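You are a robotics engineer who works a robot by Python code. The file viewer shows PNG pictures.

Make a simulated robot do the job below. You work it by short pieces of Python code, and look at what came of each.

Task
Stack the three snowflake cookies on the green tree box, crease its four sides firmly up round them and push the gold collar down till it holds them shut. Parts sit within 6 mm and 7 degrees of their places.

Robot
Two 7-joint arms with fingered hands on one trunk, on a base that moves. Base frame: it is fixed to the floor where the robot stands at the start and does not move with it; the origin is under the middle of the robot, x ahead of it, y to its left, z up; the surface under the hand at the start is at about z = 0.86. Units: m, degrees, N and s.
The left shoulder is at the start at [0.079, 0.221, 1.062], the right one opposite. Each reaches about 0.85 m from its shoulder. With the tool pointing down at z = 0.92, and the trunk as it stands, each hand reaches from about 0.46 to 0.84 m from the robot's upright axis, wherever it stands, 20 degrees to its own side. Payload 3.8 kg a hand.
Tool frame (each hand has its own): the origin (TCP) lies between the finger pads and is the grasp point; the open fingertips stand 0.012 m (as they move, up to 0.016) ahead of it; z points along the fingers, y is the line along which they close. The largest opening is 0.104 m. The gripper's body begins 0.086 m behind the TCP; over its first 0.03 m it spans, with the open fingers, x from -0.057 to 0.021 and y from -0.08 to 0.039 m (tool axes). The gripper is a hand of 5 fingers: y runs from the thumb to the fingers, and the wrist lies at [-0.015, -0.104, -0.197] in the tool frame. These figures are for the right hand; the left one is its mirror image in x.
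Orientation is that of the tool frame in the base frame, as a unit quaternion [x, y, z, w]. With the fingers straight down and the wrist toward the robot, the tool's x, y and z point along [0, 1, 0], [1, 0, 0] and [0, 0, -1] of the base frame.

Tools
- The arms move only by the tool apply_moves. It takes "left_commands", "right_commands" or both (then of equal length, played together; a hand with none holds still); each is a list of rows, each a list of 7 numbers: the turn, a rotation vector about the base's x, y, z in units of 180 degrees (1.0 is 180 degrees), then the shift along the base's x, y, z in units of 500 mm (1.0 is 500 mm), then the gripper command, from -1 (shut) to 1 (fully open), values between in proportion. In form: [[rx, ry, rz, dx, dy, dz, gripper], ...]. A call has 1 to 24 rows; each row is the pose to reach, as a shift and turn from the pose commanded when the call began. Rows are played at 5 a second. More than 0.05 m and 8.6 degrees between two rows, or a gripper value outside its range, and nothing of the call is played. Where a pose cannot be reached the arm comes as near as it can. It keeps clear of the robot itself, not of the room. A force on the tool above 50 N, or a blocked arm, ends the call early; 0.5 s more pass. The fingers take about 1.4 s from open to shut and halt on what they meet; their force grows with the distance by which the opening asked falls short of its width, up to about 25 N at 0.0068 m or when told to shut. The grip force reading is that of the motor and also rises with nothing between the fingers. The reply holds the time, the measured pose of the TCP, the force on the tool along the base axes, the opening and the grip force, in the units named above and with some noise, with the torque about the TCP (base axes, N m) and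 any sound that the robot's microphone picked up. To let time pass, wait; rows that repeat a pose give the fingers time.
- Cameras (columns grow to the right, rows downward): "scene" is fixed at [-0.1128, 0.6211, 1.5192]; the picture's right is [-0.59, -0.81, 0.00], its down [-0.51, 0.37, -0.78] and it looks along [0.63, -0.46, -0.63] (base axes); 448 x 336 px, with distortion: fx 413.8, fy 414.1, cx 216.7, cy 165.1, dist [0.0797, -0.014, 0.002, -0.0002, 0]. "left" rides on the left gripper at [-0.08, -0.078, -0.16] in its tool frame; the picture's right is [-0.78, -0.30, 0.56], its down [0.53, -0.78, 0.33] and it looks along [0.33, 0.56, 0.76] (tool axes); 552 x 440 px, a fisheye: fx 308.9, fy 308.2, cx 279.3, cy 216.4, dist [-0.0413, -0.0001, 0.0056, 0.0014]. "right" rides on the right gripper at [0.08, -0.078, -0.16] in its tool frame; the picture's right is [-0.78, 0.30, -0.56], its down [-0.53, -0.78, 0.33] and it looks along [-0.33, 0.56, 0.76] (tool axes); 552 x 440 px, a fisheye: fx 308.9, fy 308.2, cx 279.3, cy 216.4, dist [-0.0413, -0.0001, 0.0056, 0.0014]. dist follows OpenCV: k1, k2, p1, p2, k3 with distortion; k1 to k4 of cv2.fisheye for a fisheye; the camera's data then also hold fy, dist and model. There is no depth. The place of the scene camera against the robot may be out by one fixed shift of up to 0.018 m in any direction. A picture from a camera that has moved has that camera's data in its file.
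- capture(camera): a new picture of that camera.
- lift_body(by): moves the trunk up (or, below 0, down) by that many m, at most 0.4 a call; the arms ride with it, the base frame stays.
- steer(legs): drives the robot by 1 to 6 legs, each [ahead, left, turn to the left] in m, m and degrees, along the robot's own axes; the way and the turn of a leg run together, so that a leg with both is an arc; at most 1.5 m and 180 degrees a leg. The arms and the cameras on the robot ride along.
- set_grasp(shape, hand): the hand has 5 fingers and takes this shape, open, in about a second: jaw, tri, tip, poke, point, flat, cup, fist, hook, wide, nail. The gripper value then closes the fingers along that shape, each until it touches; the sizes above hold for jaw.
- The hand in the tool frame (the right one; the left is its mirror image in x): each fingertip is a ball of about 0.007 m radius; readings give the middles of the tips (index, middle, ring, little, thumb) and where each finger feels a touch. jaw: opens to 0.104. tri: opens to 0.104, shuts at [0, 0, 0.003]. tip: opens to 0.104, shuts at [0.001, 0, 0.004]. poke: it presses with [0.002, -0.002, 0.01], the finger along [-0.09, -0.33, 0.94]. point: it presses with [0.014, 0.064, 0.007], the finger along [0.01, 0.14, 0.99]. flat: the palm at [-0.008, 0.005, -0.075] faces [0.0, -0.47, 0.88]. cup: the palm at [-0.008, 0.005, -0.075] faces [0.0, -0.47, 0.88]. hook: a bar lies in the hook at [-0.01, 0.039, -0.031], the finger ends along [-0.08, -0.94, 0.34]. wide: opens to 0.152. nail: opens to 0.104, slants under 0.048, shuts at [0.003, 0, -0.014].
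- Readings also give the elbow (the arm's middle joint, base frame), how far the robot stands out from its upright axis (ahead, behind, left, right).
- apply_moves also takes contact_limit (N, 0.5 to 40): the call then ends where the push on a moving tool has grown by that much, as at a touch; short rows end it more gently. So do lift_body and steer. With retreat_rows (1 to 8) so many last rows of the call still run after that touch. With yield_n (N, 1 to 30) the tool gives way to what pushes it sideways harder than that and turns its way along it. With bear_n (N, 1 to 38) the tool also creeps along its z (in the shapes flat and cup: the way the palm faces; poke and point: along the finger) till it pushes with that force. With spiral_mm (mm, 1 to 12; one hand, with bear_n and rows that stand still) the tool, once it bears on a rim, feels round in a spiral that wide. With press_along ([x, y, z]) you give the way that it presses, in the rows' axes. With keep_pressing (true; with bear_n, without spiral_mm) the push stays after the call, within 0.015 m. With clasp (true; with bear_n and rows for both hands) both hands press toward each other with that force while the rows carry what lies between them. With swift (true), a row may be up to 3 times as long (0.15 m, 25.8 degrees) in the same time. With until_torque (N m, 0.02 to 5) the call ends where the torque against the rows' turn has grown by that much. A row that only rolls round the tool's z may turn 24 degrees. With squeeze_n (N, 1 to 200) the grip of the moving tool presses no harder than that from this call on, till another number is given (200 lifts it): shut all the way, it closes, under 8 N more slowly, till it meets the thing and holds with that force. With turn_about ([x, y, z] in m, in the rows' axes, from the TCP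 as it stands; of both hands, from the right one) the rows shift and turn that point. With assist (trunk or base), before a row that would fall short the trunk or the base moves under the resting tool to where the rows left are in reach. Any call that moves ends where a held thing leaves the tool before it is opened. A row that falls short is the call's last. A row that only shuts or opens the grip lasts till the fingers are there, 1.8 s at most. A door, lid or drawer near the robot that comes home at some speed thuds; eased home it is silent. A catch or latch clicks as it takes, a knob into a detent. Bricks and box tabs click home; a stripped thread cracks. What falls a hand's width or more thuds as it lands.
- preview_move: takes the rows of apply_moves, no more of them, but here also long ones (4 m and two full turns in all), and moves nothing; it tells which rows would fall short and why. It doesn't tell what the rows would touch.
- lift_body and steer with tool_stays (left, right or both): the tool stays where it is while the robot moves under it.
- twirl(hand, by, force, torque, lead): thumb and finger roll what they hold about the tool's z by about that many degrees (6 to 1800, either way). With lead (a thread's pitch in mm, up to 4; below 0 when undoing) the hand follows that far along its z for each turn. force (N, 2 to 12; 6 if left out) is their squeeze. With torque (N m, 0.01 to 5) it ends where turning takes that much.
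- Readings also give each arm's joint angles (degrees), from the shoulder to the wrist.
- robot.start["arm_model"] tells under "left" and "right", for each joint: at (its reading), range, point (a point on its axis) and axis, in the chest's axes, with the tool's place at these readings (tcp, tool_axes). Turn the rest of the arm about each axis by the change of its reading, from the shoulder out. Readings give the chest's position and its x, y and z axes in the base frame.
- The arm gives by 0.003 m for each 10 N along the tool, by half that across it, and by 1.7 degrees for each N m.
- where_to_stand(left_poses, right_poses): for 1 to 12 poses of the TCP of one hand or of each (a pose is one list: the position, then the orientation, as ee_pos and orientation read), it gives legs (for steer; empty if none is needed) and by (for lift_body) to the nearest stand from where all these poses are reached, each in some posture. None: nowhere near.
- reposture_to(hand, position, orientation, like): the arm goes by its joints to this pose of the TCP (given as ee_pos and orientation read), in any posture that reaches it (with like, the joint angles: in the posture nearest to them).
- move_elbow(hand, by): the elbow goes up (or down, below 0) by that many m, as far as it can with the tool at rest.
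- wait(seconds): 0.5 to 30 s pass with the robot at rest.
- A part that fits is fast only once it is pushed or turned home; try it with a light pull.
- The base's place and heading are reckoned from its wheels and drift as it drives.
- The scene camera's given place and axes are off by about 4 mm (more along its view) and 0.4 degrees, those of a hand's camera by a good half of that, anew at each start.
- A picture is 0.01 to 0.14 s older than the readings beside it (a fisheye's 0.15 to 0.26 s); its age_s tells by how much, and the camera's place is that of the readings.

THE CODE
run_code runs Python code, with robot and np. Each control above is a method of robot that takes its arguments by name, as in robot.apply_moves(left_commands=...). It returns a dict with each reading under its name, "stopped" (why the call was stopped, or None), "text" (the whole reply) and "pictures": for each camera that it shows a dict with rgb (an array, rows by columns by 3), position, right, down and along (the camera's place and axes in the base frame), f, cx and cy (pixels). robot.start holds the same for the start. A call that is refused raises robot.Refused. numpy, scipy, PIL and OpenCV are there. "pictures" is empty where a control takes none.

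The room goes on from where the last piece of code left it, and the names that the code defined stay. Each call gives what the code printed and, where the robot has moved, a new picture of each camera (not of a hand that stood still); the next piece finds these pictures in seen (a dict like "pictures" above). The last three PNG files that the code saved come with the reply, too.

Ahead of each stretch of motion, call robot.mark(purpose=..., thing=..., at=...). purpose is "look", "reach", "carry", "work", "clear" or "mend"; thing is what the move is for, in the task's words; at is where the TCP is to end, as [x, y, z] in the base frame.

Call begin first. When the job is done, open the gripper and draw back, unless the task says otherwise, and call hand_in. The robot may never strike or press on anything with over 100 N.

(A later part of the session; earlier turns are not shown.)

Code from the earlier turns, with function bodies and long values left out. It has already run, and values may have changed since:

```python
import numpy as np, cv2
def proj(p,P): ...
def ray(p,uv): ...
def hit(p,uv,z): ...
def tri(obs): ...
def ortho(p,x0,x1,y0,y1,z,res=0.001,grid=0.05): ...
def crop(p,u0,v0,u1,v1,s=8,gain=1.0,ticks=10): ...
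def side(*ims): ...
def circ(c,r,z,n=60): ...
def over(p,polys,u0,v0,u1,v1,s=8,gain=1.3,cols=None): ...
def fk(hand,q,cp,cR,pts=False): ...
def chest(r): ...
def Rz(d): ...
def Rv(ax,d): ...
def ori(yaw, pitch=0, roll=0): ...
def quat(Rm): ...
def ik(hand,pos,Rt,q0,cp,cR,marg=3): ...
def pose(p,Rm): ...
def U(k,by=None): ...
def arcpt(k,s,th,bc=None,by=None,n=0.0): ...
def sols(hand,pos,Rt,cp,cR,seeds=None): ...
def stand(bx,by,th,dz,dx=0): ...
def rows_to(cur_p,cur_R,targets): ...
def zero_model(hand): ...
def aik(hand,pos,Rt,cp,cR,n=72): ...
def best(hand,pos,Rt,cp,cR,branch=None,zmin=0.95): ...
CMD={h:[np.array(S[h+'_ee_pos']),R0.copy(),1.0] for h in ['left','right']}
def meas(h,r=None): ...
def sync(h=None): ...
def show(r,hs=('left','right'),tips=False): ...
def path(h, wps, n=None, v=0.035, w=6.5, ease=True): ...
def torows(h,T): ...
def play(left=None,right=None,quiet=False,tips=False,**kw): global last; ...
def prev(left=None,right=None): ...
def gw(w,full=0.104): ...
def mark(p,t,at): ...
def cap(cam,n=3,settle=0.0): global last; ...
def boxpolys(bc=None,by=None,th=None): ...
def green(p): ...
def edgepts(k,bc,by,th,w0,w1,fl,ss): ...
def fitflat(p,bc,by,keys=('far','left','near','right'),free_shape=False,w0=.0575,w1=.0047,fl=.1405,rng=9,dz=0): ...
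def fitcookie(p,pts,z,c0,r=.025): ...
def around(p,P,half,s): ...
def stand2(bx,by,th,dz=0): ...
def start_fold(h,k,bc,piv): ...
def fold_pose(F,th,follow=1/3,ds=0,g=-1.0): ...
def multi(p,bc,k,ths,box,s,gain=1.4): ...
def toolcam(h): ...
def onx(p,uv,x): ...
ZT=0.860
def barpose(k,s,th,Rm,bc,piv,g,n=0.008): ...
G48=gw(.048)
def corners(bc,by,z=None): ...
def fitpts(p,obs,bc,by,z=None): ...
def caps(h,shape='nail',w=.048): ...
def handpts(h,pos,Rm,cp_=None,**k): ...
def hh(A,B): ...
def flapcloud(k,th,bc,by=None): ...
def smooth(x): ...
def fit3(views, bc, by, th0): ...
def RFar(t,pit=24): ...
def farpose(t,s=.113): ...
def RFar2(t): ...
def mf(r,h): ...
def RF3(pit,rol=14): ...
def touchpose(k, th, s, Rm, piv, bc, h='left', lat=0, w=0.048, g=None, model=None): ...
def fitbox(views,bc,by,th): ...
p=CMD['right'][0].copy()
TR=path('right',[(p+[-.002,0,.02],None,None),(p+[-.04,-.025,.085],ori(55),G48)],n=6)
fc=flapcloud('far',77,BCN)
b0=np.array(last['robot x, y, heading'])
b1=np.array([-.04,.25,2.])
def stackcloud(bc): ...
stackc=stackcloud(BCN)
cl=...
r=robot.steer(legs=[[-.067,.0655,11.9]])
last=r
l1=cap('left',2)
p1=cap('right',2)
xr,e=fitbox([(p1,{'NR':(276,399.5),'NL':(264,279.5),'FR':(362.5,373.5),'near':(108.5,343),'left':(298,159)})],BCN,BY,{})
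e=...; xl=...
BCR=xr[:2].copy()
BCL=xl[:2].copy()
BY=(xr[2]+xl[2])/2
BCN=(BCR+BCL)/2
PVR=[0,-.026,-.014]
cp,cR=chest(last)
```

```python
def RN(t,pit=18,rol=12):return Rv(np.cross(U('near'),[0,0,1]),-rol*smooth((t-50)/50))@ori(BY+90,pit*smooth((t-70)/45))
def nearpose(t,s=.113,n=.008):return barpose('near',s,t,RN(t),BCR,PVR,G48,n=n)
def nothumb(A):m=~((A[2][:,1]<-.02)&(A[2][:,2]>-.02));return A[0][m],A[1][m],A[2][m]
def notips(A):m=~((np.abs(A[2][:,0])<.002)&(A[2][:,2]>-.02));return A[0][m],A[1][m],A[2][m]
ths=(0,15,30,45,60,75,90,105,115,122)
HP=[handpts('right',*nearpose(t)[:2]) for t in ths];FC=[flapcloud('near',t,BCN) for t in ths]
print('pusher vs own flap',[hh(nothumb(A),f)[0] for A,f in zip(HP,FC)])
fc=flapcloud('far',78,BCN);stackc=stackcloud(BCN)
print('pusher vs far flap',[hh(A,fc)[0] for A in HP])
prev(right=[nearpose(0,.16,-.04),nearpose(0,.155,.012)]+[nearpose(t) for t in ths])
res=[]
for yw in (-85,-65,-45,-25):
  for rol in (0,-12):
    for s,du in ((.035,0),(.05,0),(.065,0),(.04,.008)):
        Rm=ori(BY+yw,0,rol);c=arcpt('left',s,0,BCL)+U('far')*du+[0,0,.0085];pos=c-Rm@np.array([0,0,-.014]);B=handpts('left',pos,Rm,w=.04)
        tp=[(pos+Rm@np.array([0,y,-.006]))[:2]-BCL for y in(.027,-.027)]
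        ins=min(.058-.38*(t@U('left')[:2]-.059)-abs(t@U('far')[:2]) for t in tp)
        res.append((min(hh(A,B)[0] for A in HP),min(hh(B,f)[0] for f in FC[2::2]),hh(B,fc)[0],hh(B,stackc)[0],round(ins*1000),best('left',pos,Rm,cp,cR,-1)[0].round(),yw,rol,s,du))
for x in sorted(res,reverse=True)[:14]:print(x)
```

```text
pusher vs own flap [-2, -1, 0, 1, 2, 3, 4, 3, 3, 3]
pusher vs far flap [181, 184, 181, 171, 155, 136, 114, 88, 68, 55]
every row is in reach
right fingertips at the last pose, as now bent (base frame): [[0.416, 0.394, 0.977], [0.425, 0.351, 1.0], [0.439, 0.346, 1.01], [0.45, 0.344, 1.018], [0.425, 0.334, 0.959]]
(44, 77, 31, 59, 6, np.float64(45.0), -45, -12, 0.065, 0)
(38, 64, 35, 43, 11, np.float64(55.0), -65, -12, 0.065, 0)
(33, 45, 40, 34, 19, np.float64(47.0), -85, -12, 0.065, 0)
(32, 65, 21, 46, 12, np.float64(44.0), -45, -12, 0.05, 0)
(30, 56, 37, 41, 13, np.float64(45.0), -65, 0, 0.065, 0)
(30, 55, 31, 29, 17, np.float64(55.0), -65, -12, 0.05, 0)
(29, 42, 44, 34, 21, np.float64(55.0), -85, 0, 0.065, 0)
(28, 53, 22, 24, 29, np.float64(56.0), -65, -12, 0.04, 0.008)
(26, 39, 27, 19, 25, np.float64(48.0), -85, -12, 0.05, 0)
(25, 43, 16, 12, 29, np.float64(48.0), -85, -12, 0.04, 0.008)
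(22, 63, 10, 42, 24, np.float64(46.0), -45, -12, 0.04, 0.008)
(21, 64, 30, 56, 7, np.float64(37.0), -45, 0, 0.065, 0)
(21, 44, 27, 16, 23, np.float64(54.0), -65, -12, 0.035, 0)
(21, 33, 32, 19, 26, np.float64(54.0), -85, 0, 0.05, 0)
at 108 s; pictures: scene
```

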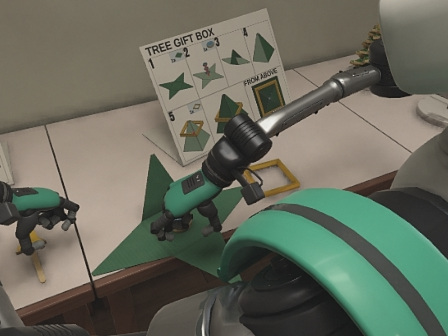

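```python
def RN(t,pit=18):return Rv(np.cross(U('near'),[0,0,1]),8+4*smooth((t-50)/50)*0)@ori(BY+90,pit*smooth((t-70)/45)) if False else Rv(np.cross(U('near'),[0,0,1]),-(8+4*smooth((t-50)/50)))@ori(BY+90,pit*smooth((t-70)/45))
print('tool z at start',RN(0)[:,2])
HP=[handpts('right',*nearpose(t,.115)[:2]) for t in ths];print([hh(nothumb(A),f)[0] for A,f in zip(HP,FC)])
RH=ori(BY-65,0,-10);c=arcpt('left',.048,0,BCL)+[0,0,.0085];posH=c-RH@np.array([0,0,-.014]);B=handpts('left',posH,RH,w=.04)
cl=[hh(A,B)[0] for A in HP];print(cl);assert min(cl)>20
TL=path('left',[(posH+[.01,.03,.04],RH,None),(posH+[0,0,.004],RH,gw(.04))],n=12)
TR=path('right',[nearpose(0,.135,-.05),nearpose(0,.160,-.015),nearpose(0,.156,.014)],n=12)
n0=flapcloud('near',0,BCN)
cl=[(hh(handpts('right',*a[:2]),n0)[0],hh(handpts('left',*b[:2],w=.04),fc)[0],hh(handpts('right',*a[:2]),handpts('left',*b[:2],w=.04))[0]) for a,b in zip(TR,TL)];print(cl)
prev(left=TL,right=TR)
```

```text
tool z at start [ 0.1388  0.0095 -0.9903]
[-1, 0, 1, 2, 3, 4, 5, 4, 3, 3]
[125, 105, 87, 72, 65, 57, 51, 50, 37, 27]
[(87, 123, 162), (85, 109, 158), (80, 97, 155), (74, 85, 154), (67, 75, 154), (58, 66, 156), (49, 57, 152), (39, 50, 151), (25, 43, 155), (15, 37, 155), (11, 33, 152), (13, 32, 150)]
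every row is in reach
left fingertips at the last pose, as now bent (base frame): [[0.435, 0.421, 0.873], [0.435, 0.455, 0.904], [0.448, 0.467, 0.909], [0.458, 0.473, 0.914], [0.409, 0.469, 0.874]]
right fingertips at the last pose, as now bent (base frame): [[0.211, 0.382, 0.845], [0.219, 0.348, 0.88], [0.234, 0.346, 0.891], [0.245, 0.345, 0.899], [0.217, 0.319, 0.847]]
at 108 s; pictures: scene
```

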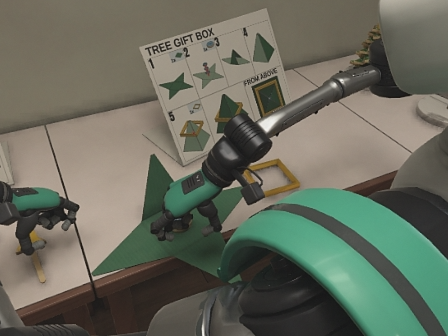

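```python
PVR=[0,-.0245,-.014]
TR=path('right',[nearpose(0,.135,-.05),nearpose(0,.160,-.015),nearpose(0,.156,.012)],n=12)
mark('reach','near side of the tree box',nearpose(0,.115)[0])
r=play(left=TL,right=TR,quiet=True)
r=play(left=[TL[-1]]*4,bear_n=6,press_along=[0,0,-1],keep_pressing=True,tips=True);show(r,('right',),tips=True)
l1=cap('left',2);p1=cap('right',2)
side(over(l1,boxpolys(BCL,th={'far':78}),150,0,552,440,2,1.5),over(p1,boxpolys(BCR,th={'far':78}),200,200,400,400,5,1.5)).save('a.png')
```

```text
t 112.8 stopped None
left pos [0.4214 0.4445 0.8534] err [0. 0. 0.] rot [0.1 0.1 0. ] F [-0.4, 0.3, 7.1] w 0.0404 gf 0.1 q [30.7, 40.6, -30.2, 90.9, 78.2, -73.8, -39.8] el [0.1005, 0.6564, 1.0295]
   tips [[-0.0022, 0.0272, -0.0137], [0.0085, -0.0026, -0.047], [0.025, -0.0073, -0.0549], [0.0361, -0.0078, -0.0624], [-0.0019, -0.0285, -0.0147]]
    left_mean force: [-0.04, 0.08, 2.54] | left_still pressing with: 6 | left_touch: [[0.003, 0.0222, -0.0085], -, -, -, [0.0018, -0.0294, -0.0084]] | right_mean force: [-0.05, -0.22, 0.24] | left joints allow a turn about the tool's z of: [130.0, -120.0]
t 112.8 stopped None
right pos [0.2158 0.3507 0.8352] err [ 0.3 -1.   0.1] rot [ 0.3  0.1 -0.2] F [-0.6, -0.5, -1.3] w 0.0491 gf 0.1 q [80.2, 24.8, -114.6, 120.9, -139.8, 38.0, -157.0] el [0.271, -0.0543, 1.1467]
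   tips [[0.0011, 0.0308, -0.0124], [-0.0094, -0.0042, -0.0469], [-0.0248, -0.0072, -0.0551], [-0.0381, -0.0079, -0.0621], [-0.0001, -0.0326, -0.0147]]
    left_mean force: [-0.04, 0.08, 2.54] | left_still pressing with: 6 | left_touch: [[0.003, 0.0222, -0.0085], -, -, -, [0.0018, -0.0294, -0.0084]] | right_mean force: [-0.05, -0.22, 0.24] | left joints allow a turn about the tool's z of: [130.0, -120.0]
at 113 s; pictures: scene, right, left, a.png
```

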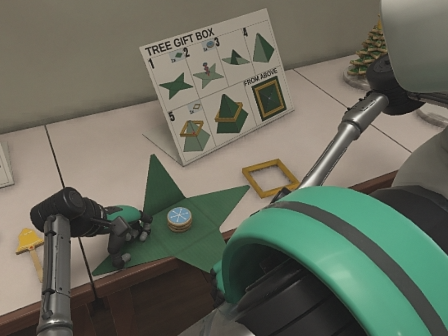

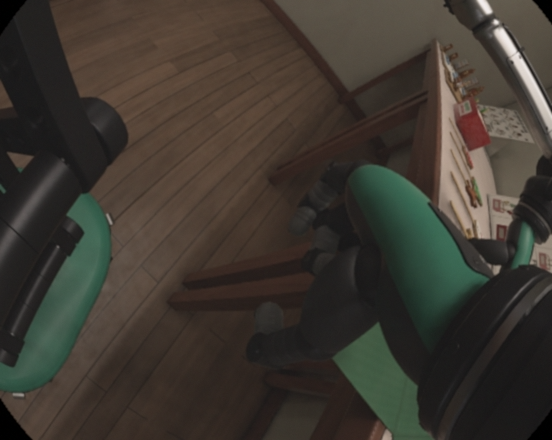

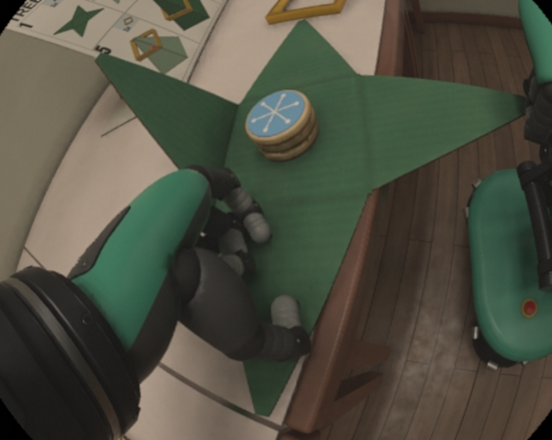

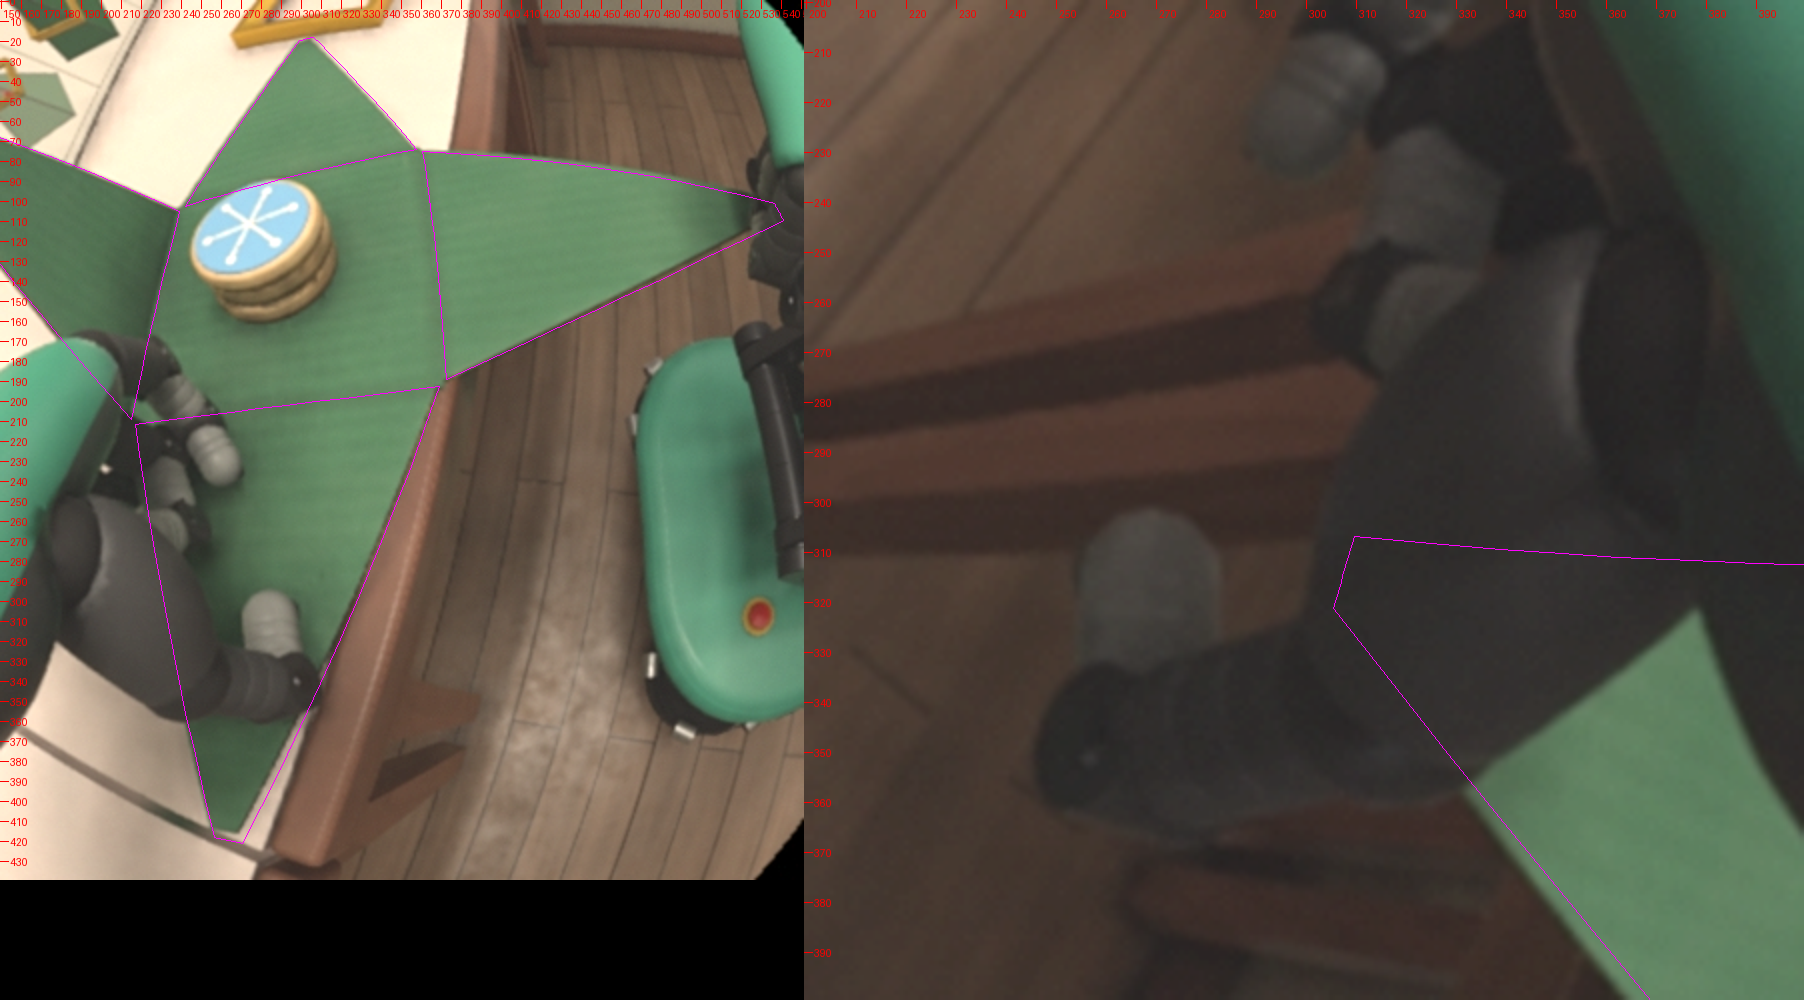

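```python
seq=[(.148,0,.012),(.135,0,.012),(.122,.5,.011),(.116,3,.009)]+[(.115,t,.008) for t in (8,15,23,31,39,47,55,63,71,79,87,95,103,110,116,120,121)]
TR=[nearpose(t,s,n) for s,t,n in seq]
B=handpts('left',*meas('left'),w=.04);cl=[hh(handpts('right',*a[:2]),B)[0] for a in TR];print(min(cl));assert min(cl)>15
mark('work','near side of the tree box',TR[-1][0])
r=play(right=TR,tips=True)
l1=cap('left',2);p1=cap('right',2)
side(over(l1,boxpolys(BCL,th={'far':78,'near':121}),60,0,500,440,2,1.5),over(p1,boxpolys(BCR,th={'far':78,'near':121}),100,100,552,440,2,1.5)).save('a.png')
```

```text
31
t 118.0 stopped None
right pos [0.4233 0.3684 0.958 ] err [ 0.9 -0.6 -0.1] rot [-0.1  0.2  0.2] F [-0.8, -0.4, 0.5] w 0.0483 gf 0.0 q [118.4, 12.5, -140.4, 94.2, -136.4, -20.4, -134.3] el [0.2759, -0.003, 1.3223]
   tips [[0.0011, 0.0308, -0.0124], [-0.0094, -0.0042, -0.0469], [-0.0248, -0.0072, -0.0551], [-0.0381, -0.0079, -0.0621], [-0.0001, -0.0326, -0.0147]]
    left_still pressing with: 6 | left_touch: [[0.0034, 0.023, -0.008], -, -, -, [-0.0003, -0.0266, -0.0073]] | right_touch: [-, -, -, -, [-0.003, -0.0351, -0.007]] | right joints allow a turn about the tool's z of: [360.0, -50.0]
at 118 s; pictures: scene, right, a.png
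```

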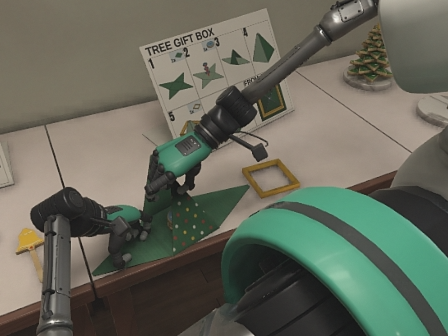

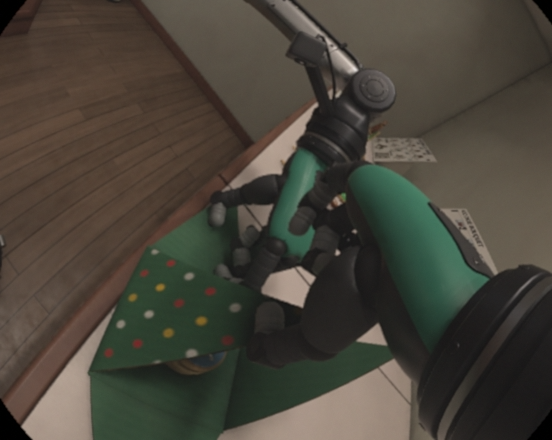

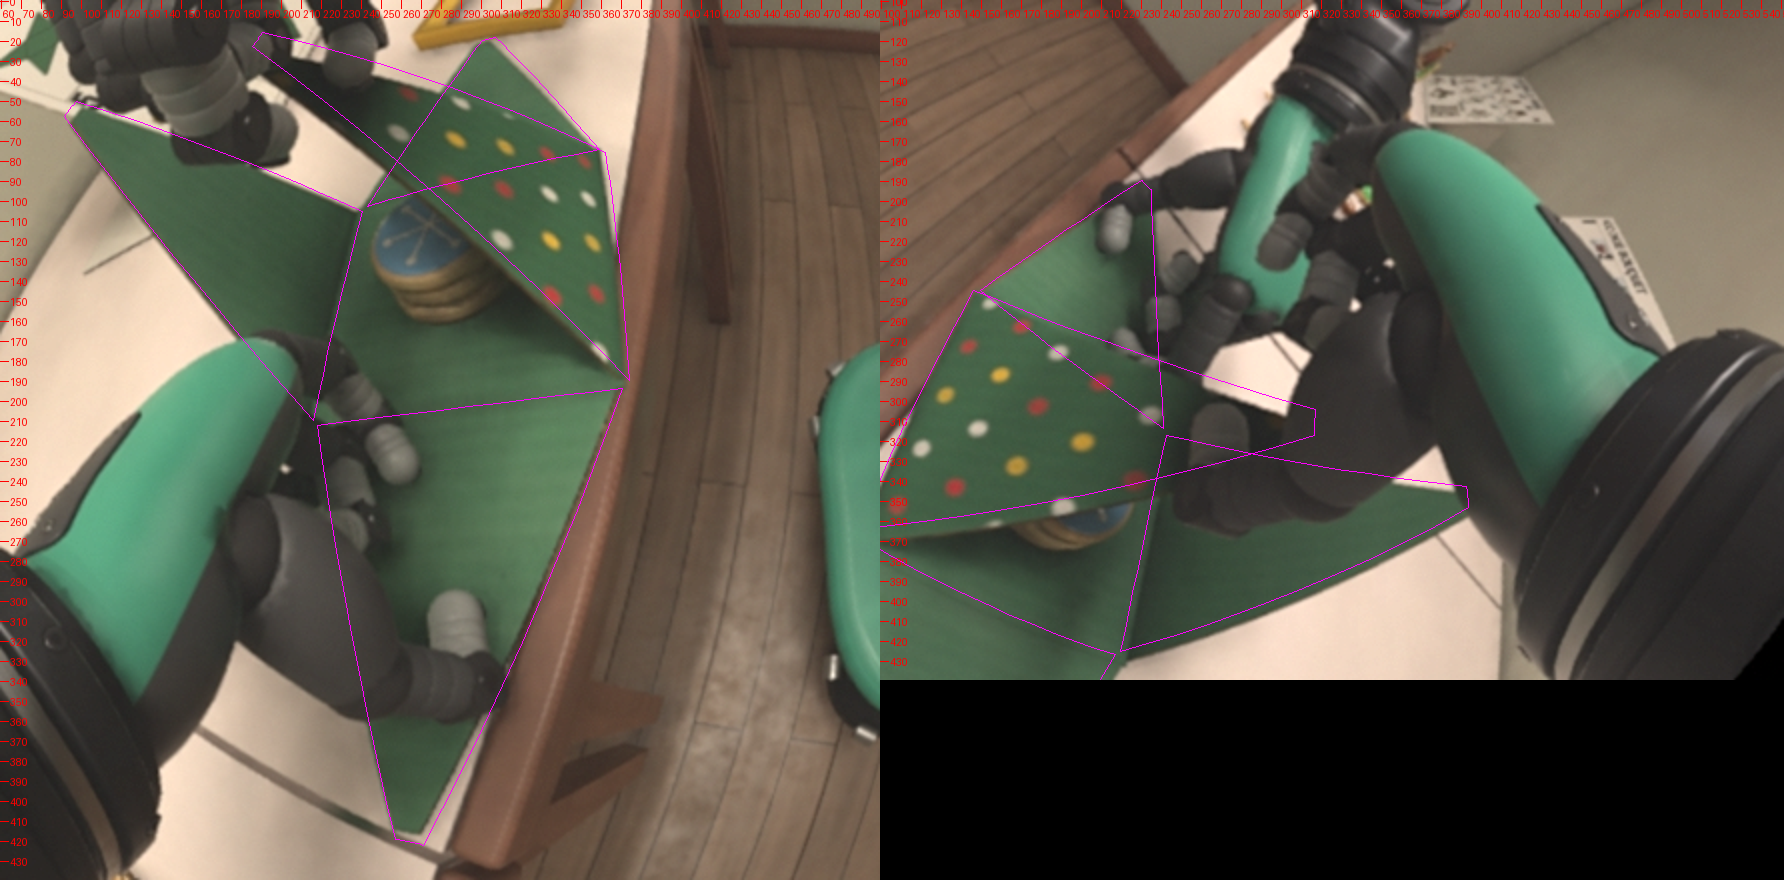

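```python
r=robot.wait(seconds=15);last=r;print(mf(r,'right'))
TR=[nearpose(t,.115) for t in (118,111,103,95,87,79,71,63,57,53,52)]
prev(right=TR)
mark('clear','near side of the tree box',TR[-1][0])
r=play(right=TR)
l1=cap('left',2);p1=cap('right',2);s1=cap('scene',2)
side(multi(l1,BCL,'near',[50,60,70,80],(60,0,552,260),3,1.5),crop(s1,110,140,260,300,4,1.5)).save('a.png')
```

```text
[-0.36  0.01  0.16]
every row is in reach
right fingertips at the last pose, as now bent (base frame): [[0.29, 0.386, 0.945], [0.298, 0.352, 0.98], [0.313, 0.35, 0.99], [0.324, 0.349, 0.999], [0.294, 0.323, 0.946]]
t 135.7 stopped None
right pos [0.2942 0.3546 0.9338] err [ 0.  -2.5  1. ] rot [ 0.1 -0.1 -0.1] F [-0.5, 0.0, 0.1] w 0.0486 gf 0.1 q [130.1, 4.4, -138.7, 117.1, -130.8, 2.2, -125.1] el [0.2488, 0.037, 1.3785]
    left_still pressing with: 6 | left_touch: [[0.0037, 0.0232, -0.0081], -, -, -, [0.0002, -0.0315, -0.0066]] | right joints allow a turn about the tool's z of: [360.0, -50.0]
at 136 s; pictures: scene, right
```

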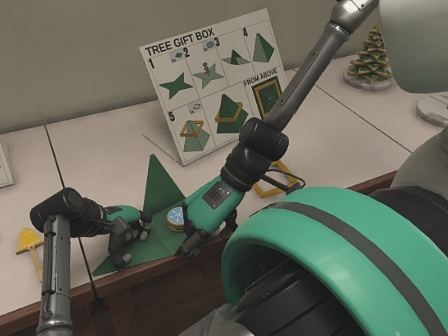

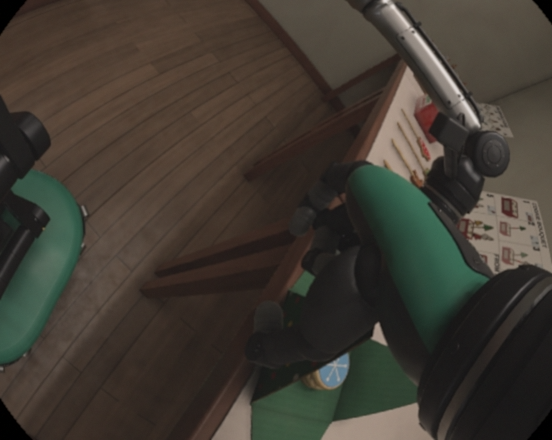

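```python
l1=cap('left',2)
multi(l1,BCL,'near',[50,60,70,80],(60,0,552,260),3,1.5).save('n1.png')
```

```text
at 136 s; pictures: n1.png
```

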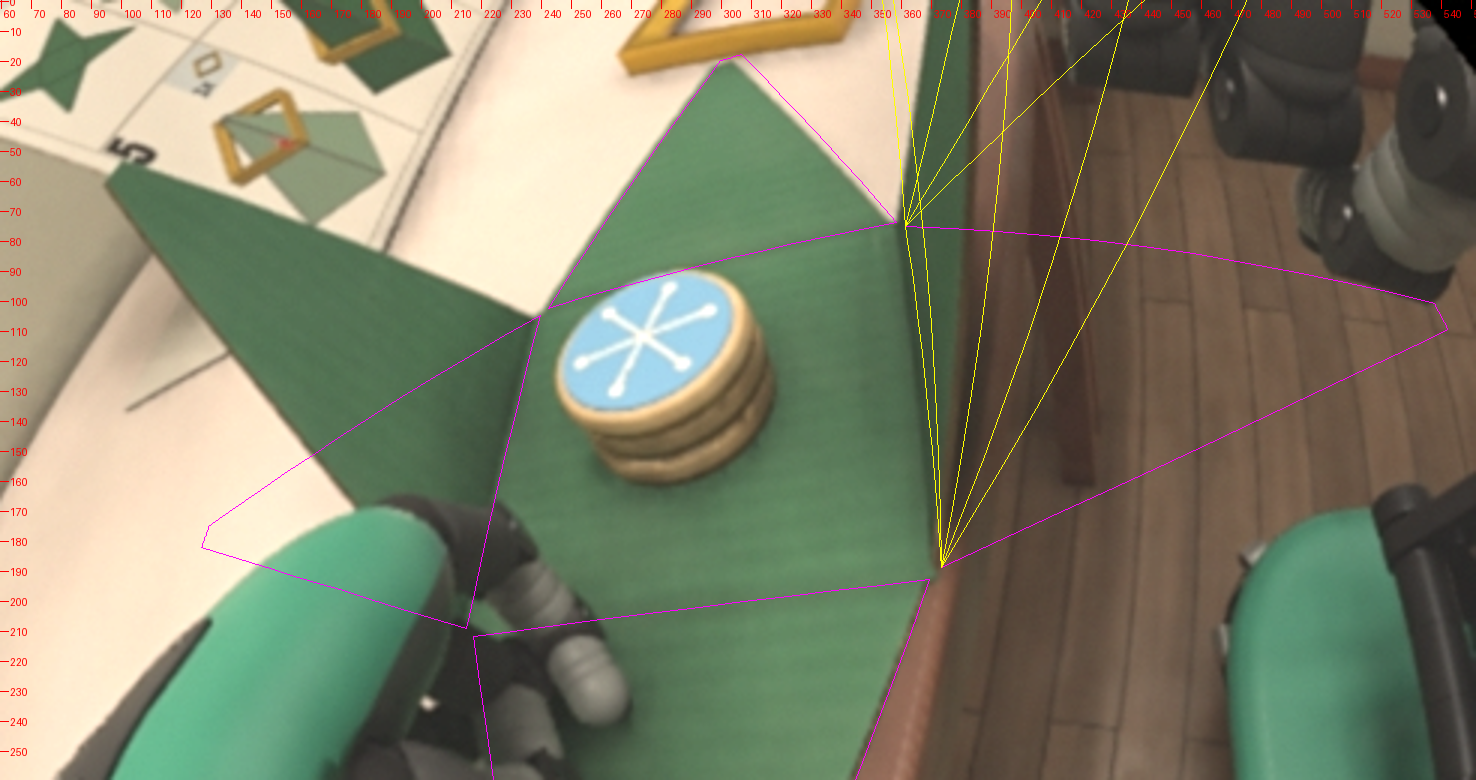

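```python
BT=np.array([.4525,.3505]);BYT=4.9
def footpose(h,k,bc,by,rad,hgt,rol,w,lat=0,yawoff=0):
    # both level finger tips parallel to the crease of side k, hand leaning outward by rol
    yaw={'far':{'left':-90,'right':90},'near':{'left':-90,'right':90},'left':{'left':0,'right':0},'right':{'left':0,'right':0}}[k][h]
    u=U(k,by);Rm=Rv(np.cross([0,0,1],u),rol)@ori(by+yaw+yawoff)
    P=np.r_[bc,ZT+hgt]+u*(.059+rad)+lat*np.cross([0,0,1],u)
    return (P-Rm@np.array([0,0,-.014]),Rm,gw(w))
WF=.040
def gap_plane(h,ps,k,th,bc,by,w=WF):
    A=handpts(h,*ps[:2],w=w);f=flapcloud(k,th,bc,by);m=(np.abs(A[2][:,0])<.002)&(A[2][:,2]>-.02)
    return hh((A[0][m],A[1][m],A[2][m]),f)[0],hh((A[0][~m],A[1][~m],A[2][~m]),f)[:2],round((A[0][:,2]-A[1]).min()-ZT,4)
for rol in (15,22):
    ps=footpose('left','far',BT,BYT,.0045,.013,rol,WF);print('L',rol,ps[0],gap_plane('left',ps,'far',112,BT,BYT),best('left',*ps[:2],cp,cR,-1)[0])
    ps=footpose('left','far',BT,BYT,.012,.013,rol,WF);print('   at 77',gap_plane('left',ps,'far',77,BT,BYT))
for rol in (35,42,50):
    ps=footpose('right','near',BT,BYT,.0045,.013,rol,WF);print('R',rol,ps[0],gap_plane('right',ps,'near',112,BT,BYT),best('right',*ps[:2],cp,cR,1)[:2])
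    pre=footpose('right','near',BCR,BY,.075,.03,rol*.7,WF)
    prev(right=[pre,footpose('right','near',BCR,BY,.04,.015,rol,WF),ps])
prev(left=[footpose('left','far',BT,BYT,.05,.04,20,WF,lat=.06),footpose('left','far',BT,BYT,.03,.02,20,WF),footpose('left','far',BT,BYT,.0045,.013,20,WF)])
```

```text
L 15 [0.5122 0.3556 0.8595] (0, (4, array([ 0.   , -0.046, -0.022])), np.float64(0.004)) 8.43261698504077
   at 77 (0, (-13, array([-0.008,  0.028, -0.078])), np.float64(0.004))
L 22 [0.5105 0.3555 0.86  ] (0, (5, array([ 0.   , -0.046, -0.022])), np.float64(0.0041)) -99
   at 77 (0, (-5, array([-0.008,  0.028, -0.078])), np.float64(0.0041))
R 35 [0.3972 0.3458 0.8615] (0, (-1, array([-0.042,  0.028, -0.04 ])), np.float64(0.0042)) (np.float64(15.76919019790219), array([  46.8487,   28.74  ,  -73.6423,  107.565 , -148.2308,   46.4991,  153.7332]))
every row is in reach
right fingertips at the last pose, as now bent (base frame): [[0.387, 0.374, 0.871], [0.379, 0.338, 0.905], [0.388, 0.336, 0.92], [0.394, 0.336, 0.933], [0.392, 0.311, 0.872]]
R 42 [0.3986 0.3459 0.8626] (0, (5, array([-0.026,  0.028, -0.032])), np.float64(0.0042)) (np.float64(5.438784870252334), array([  30.9602,   24.7254,  -60.7448,  109.5709, -158.5612,   48.1567,  141.7946]))
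right hand would fall short: row 2, 3 (row 2: joint 5, 7 at its end (1 is at the shoulder); short by 0.018 m and 6.0 degrees; another posture of the arm reaches the last pose; with assist the robot looks for a place from which the rows are in reach)
right fingertips at the last pose, as now bent (base frame): [[0.387, 0.374, 0.871], [0.375, 0.338, 0.903], [0.382, 0.336, 0.92], [0.386, 0.335, 0.933], [0.392, 0.312, 0.872]]
R 50 [0.3999 0.346  0.864 ] (0, (7, array([ 0.   , -0.046, -0.022])), np.float64(0.0041)) (np.float64(-1.654716312424739), array([   1.4752,    2.2247,  -34.3512,  110.8004, -165.6547,   49.8793,  101.4576]))
right hand would fall short: row 2, 3 (row 2: joint 5, 7 at its end (1 is at the shoulder); short by 0.04 m and 15.0 degrees; another posture of the arm reaches the last pose; with assist the robot looks for a place from which the rows are in reach)
right fingertips at the last pose, as now bent (base frame): [[0.388, 0.374, 0.871], [0.371, 0.338, 0.901], [0.375, 0.335, 0.918], [0.378, 0.334, 0.932], [0.392, 0.312, 0.872]]
left hand would fall short: row 1, 2, 3 (row 1: the arm is stretched; short by 0.031 m and 6.0 degrees; the last pose is in reach with the trunk moved by -0.1 m; with assist the robot looks for a place from which the rows are in reach)
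left fingertips at the last pose, as now bent (base frame): [[0.517, 0.328, 0.872], [0.535, 0.36, 0.899], [0.552, 0.365, 0.901], [0.565, 0.367, 0.904], [0.51, 0.382, 0.874]]
at 136 s; pictures: scene
```

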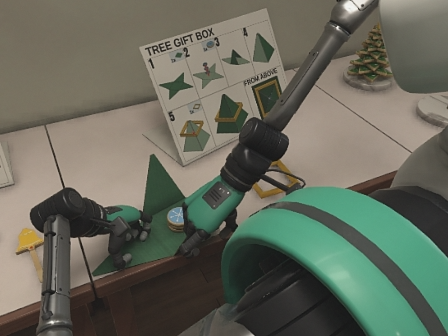

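```python
sync('left');p=CMD['left'][0].copy();CMD['left'][2]=gw(.04)
Lfin=footpose('left','far',BT,BYT,.0045,.013,8,WF)
TL=path('left',[(p+[.003,.004,.022],None,None),footpose('left','far',BT,BYT,.016,.04,0,WF,lat=.085),footpose('left','far',BT,BYT,.020,.02,2,WF,lat=.015),footpose('left','far',BT,BYT,.012,.014,6,WF)],n=13)
TR=path('right',[footpose('right','near',BCR,BY,.085,.06,16,.046,lat=-.01),footpose('right','near',BCR,BY,.05,.022,33,WF)],n=13)
fc=flapcloud('far',77,BCN);nc=flapcloud('near',73,BCN);stackc=stackcloud(BCN)
for a,b in zip(TL,TR):
    A=handpts('left',*a[:2],w=WF);B=handpts('right',*b[:2],w=WF)
    print(a[0],b[0],'L far',hh(A,fc)[0],'L near',hh(A,nc)[0],'L stack',hh(A,stackc)[0],'R near',hh(B,nc)[0],'hh',hh(A,B)[0],'low',round((A[0][:,2]-A[1]).min()-ZT,3),round((B[0][:,2]-B[1]).min()-ZT,3))
Rfin=footpose('right','near',BT,BYT,.0045,.013,36,WF)
print(hh(handpts('left',*Lfin[:2],w=WF),handpts('right',*Rfin[:2],w=WF)))
prev(left=TL+[Lfin],right=TR+[Rfin])
```

```text
[0.4224 0.4465 0.8668] [0.2927 0.3546 0.9289] L far 33 L near 71 L stack 29 R near 8 hh 78 low 0.012 0.074
[0.4274 0.448  0.8772] [0.2906 0.3498 0.9214] L far 34 L near 79 L stack 33 R near 6 hh 93 low 0.022 0.066
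[0.4398 0.4477 0.8803] [0.2896 0.3456 0.9143] L far 26 L near 88 L stack 36 R near 9 hh 107 low 0.025 0.059
[0.4576 0.4471 0.8826] [0.2892 0.3427 0.9079] L far 15 L near 103 L stack 42 R near 14 hh 122 low 0.027 0.052
[0.4777 0.4462 0.8842] [0.2896 0.341  0.9023] L far 3 L near 120 L stack 52 R near 16 hh 138 low 0.029 0.047
[0.497  0.445  0.8853] [0.2913 0.3396 0.8968] L far 3 L near 136 L stack 62 R near 18 hh 154 low 0.03 0.041
[0.5122 0.4434 0.8859] [0.2944 0.3383 0.8916] L far 10 L near 148 L stack 70 R near 18 hh 168 low 0.031 0.036
[0.5204 0.4413 0.886 ] [0.2986 0.3372 0.8866] L far 13 L near 153 L stack 72 R near 18 hh 176 low 0.031 0.031
[0.5246 0.4271 0.8824] [0.3041 0.3363 0.8821] L far 12 L near 156 L stack 70 R near 15 hh 170 low 0.027 0.026
[0.5278 0.4015 0.8751] [0.3106 0.3356 0.8779] L far 0 L near 156 L stack 67 R near 11 hh 154 low 0.02 0.021
[0.5294 0.3764 0.8674] [0.3182 0.3351 0.8741] L far 0 L near 143 L stack 69 R near 6 hh 139 low 0.012 0.017
[0.526  0.3625 0.8625] [0.325  0.3349 0.8715] L far 1 L near 137 L stack 67 R near 2 hh 133 low 0.007 0.014
[0.5218 0.3564 0.8601] [0.3286 0.3349 0.8703] L far -1 L near 134 L stack 64 R near 0 hh 130 low 0.005 0.013
(87, array([-0.083, -0.084, -0.168]), array([-0.042,  0.028, -0.078]))
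every row is in reach
left fingertips at the last pose, as now bent (base frame): [[0.517, 0.328, 0.871], [0.529, 0.359, 0.903], [0.545, 0.365, 0.908], [0.557, 0.367, 0.914], [0.509, 0.383, 0.873]]
right fingertips at the last pose, as now bent (base frame): [[0.387, 0.374, 0.871], [0.378, 0.338, 0.905], [0.387, 0.336, 0.92], [0.392, 0.336, 0.933], [0.392, 0.312, 0.872]]
at 136 s; pictures: scene
```

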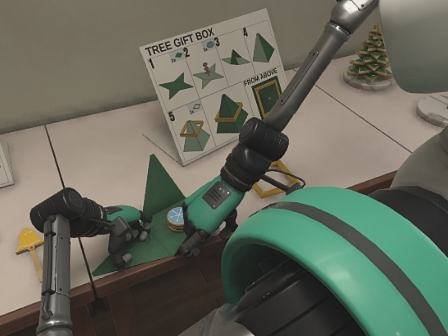

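```python
TL=path('left',[(p+[.003,.010,.022],None,None),footpose('left','far',BT,BYT,.024,.04,0,WF,lat=.108),footpose('left','far',BT,BYT,.031,.022,2,WF,lat=.025),footpose('left','far',BT,BYT,.016,.014,6,WF)],n=14)
TR=path('right',[footpose('right','near',BCR,BY,.085,.06,16,.046,lat=-.01),footpose('right','near',BCR,BY,.055,.022,33,WF)],n=14)
cl=[]
for a,b in zip(TL,TR):
    A=handpts('left',*a[:2],w=WF);B=handpts('right',*b[:2],w=WF);cl.append((hh(A,fc)[0],hh(B,nc)[0],hh(A,B)[0]))
print(cl);assert min(min(c) for c in cl)>=2
t=robot.preview_move(left_commands=torows('left',TL),right_commands=torows('right',TR))['text'];print(t.split('\n')[0]);assert 'every row' in t
mark('reach','near and far sides of the tree box',TL[-1][0])
r=play(left=TL,right=TR)
l1=cap('left',2);p1=cap('right',2);s1=cap('scene',2)
side(over(l1,boxpolys(BCL,th={'far':77,'near':73}),100,0,552,440,2,1.5),over(p1,boxpolys(BCR,th={'far':77,'near':73}),100,100,552,440,2,1.5)).save('n2.png')
```

```text
[(33, 8, 80), (36, 6, 98), (31, 8, 114), (22, 12, 132), (17, 16, 150), (20, 18, 168), (27, 19, 185), (31, 19, 192), (29, 18, 193), (24, 16, 181), (11, 13, 165), (11, 10, 153), (7, 6, 143), (3, 5, 137)]
every row is in reach
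t 139.0 stopped None
left pos [0.5249 0.3554 0.8579] err [-0.9 -1.4 -2.2] rot [ 0.4 -0.1  0. ] F [-0.3, -0.2, 0.7] w 0.0414 gf 0.0 q [59.3, 12.4, -40.5, 44.5, 75.5, -82.6, -71.4] el [0.2322, 0.5276, 1.0793]
right pos [0.324  0.332  0.8709] err [ 0.4 -2.6  0.6] rot [ 0.1 -0.1 -0.1] F [0.3, -0.3, 0.7] w 0.0409 gf 0.0 q [87.8, 28.3, -118.5, 121.8, -164.4, 41.1, -150.4] el [0.2722, -0.0715, 1.1838]
    left joints allow a turn about the tool's z of: [10.0, -170.0] | right joints allow a turn about the tool's z of: [0.0, -40.0]
at 139 s; pictures: scene, right, left, n2.png
```

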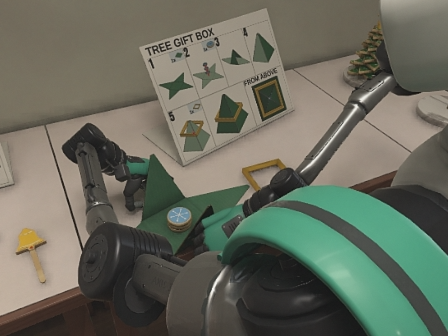

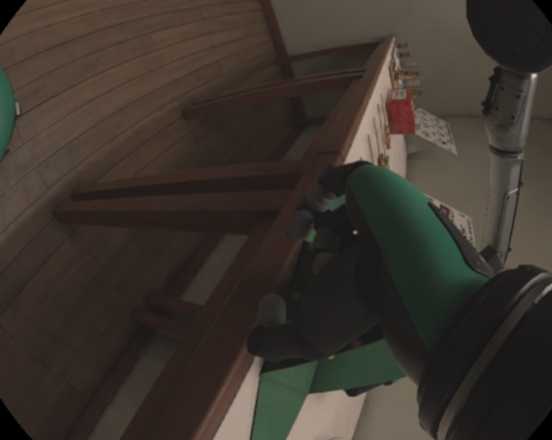

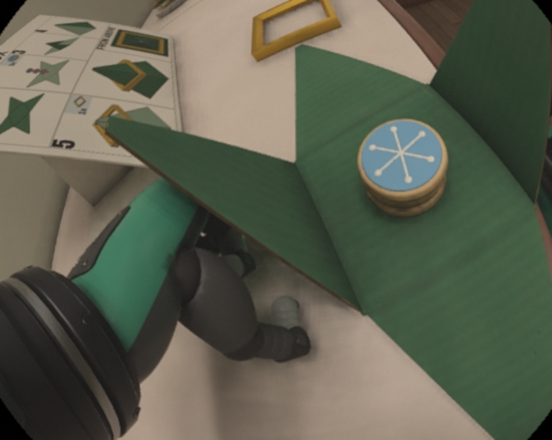

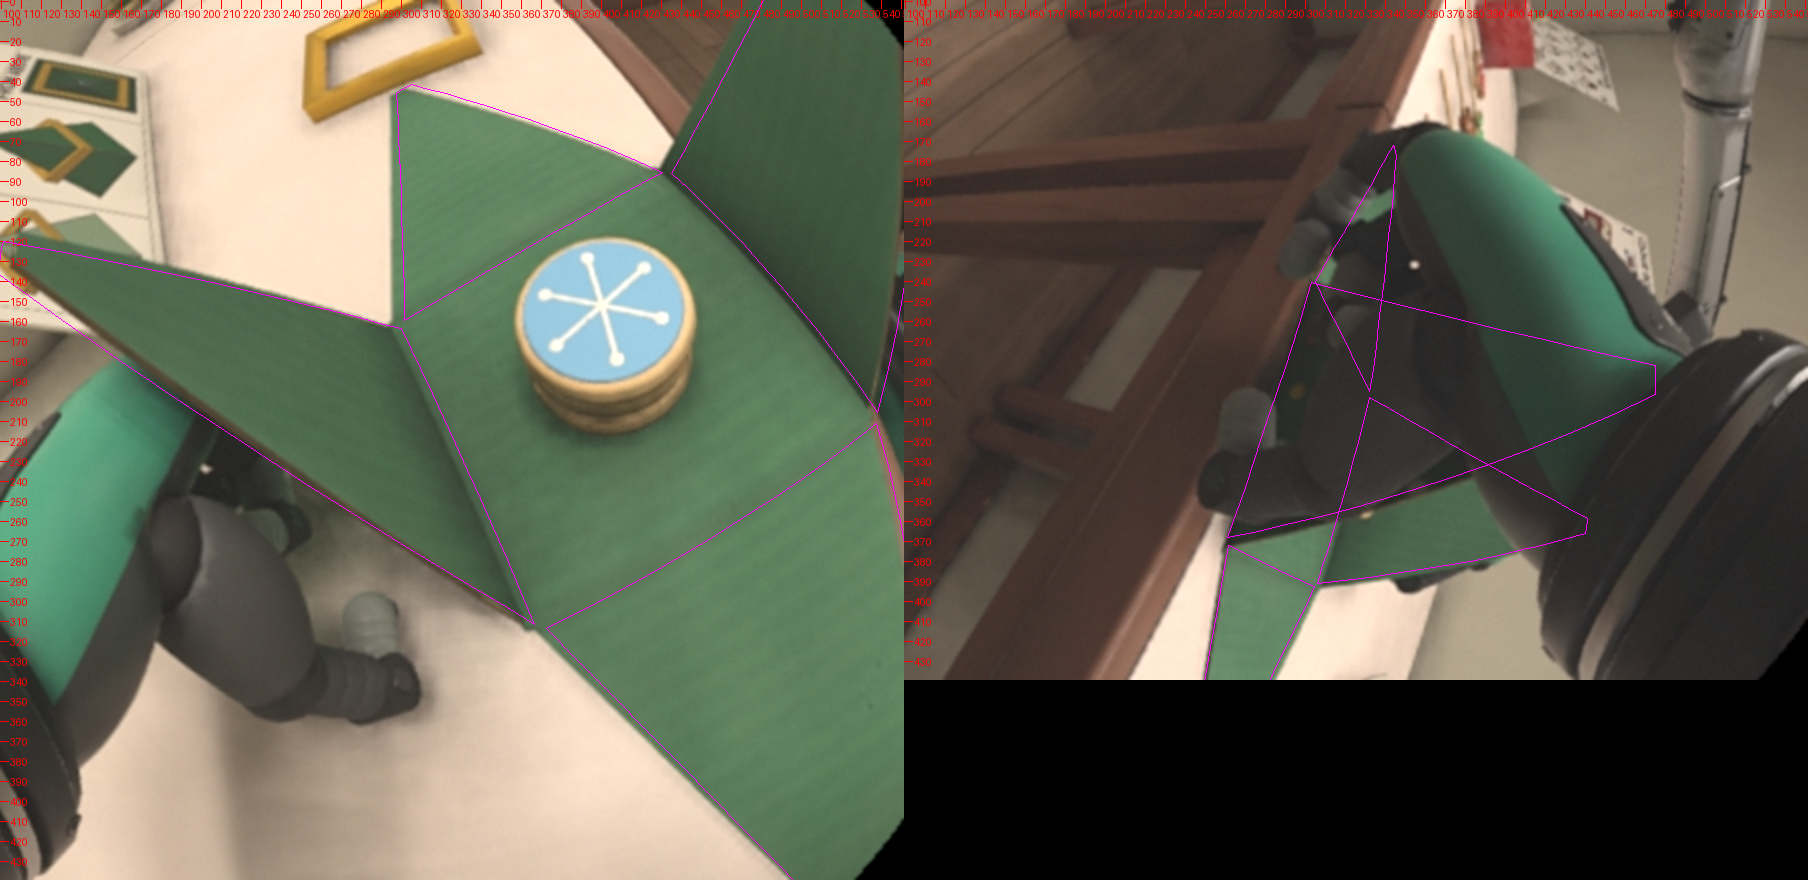

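```python
BM=np.array([.4525,.3425])
TR=path('right',[footpose('right','near',BM,4.6,.014,.0135,35,WF,lat=-.002)],n=11)
TL=path('left',[footpose('left','far',BM,4.6,.012,.0145,8,WF)],n=11)
t=robot.preview_move(left_commands=torows('left',TL),right_commands=torows('right',TR))['text'];print(t.split('\n')[0]);assert 'every row' in t
mark('work','near and far sides of the tree box',TR[-1][0])
r=play(left=TL,right=TR,tips=True)
l1=cap('left',2);p1=cap('right',2);s1=cap('scene',2)
side(over(l1,boxpolys(BM,4.6,th={'far':95,'near':100}),60,0,552,440,2,1.5),crop(s1,110,130,260,290,5,1.5)).save('n3.png')
```

```text
every row is in reach
t 141.5 stopped None
left pos [0.5205 0.3486 0.8588] err [-0.8  0.6 -1.8] rot [ 0.1 -0.1  0.2] F [0.6, -0.2, -0.1] w 0.0414 gf 0.0 q [60.2, 10.9, -40.6, 42.3, 75.8, -83.7, -70.8] el [0.2309, 0.5196, 1.0856]
   tips [[-0.0015, 0.0282, -0.0143], [0.0085, -0.0026, -0.047], [0.025, -0.0073, -0.0549], [0.0361, -0.0078, -0.0624], [-0.0011, -0.0276, -0.0146]]
right pos [0.3886 0.3369 0.8632] err [ 1.  -2.4  1.2] rot [-0.2  0.   0.2] F [-0.6, 0.6, -0.8] w 0.0411 gf 0.1 q [89.9, 25.7, -119.4, 110.3, -160.9, 31.3, -154.0] el [0.2757, -0.0638, 1.1919]
   tips [[0.0014, 0.0274, -0.0138], [-0.0094, -0.0042, -0.0469], [-0.0246, -0.0067, -0.0562], [-0.0361, -0.0077, -0.0616], [0.001, -0.0278, -0.0153]]
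    right_touch: [-, -, -, [-0.0506, 0.0152, -0.0389], -] | left joints allow a turn about the tool's z of: [10.0, -170.0] | right joints allow a turn about the tool's z of: [0.0, -30.0]
at 142 s; pictures: scene, right, left, n3.png
```

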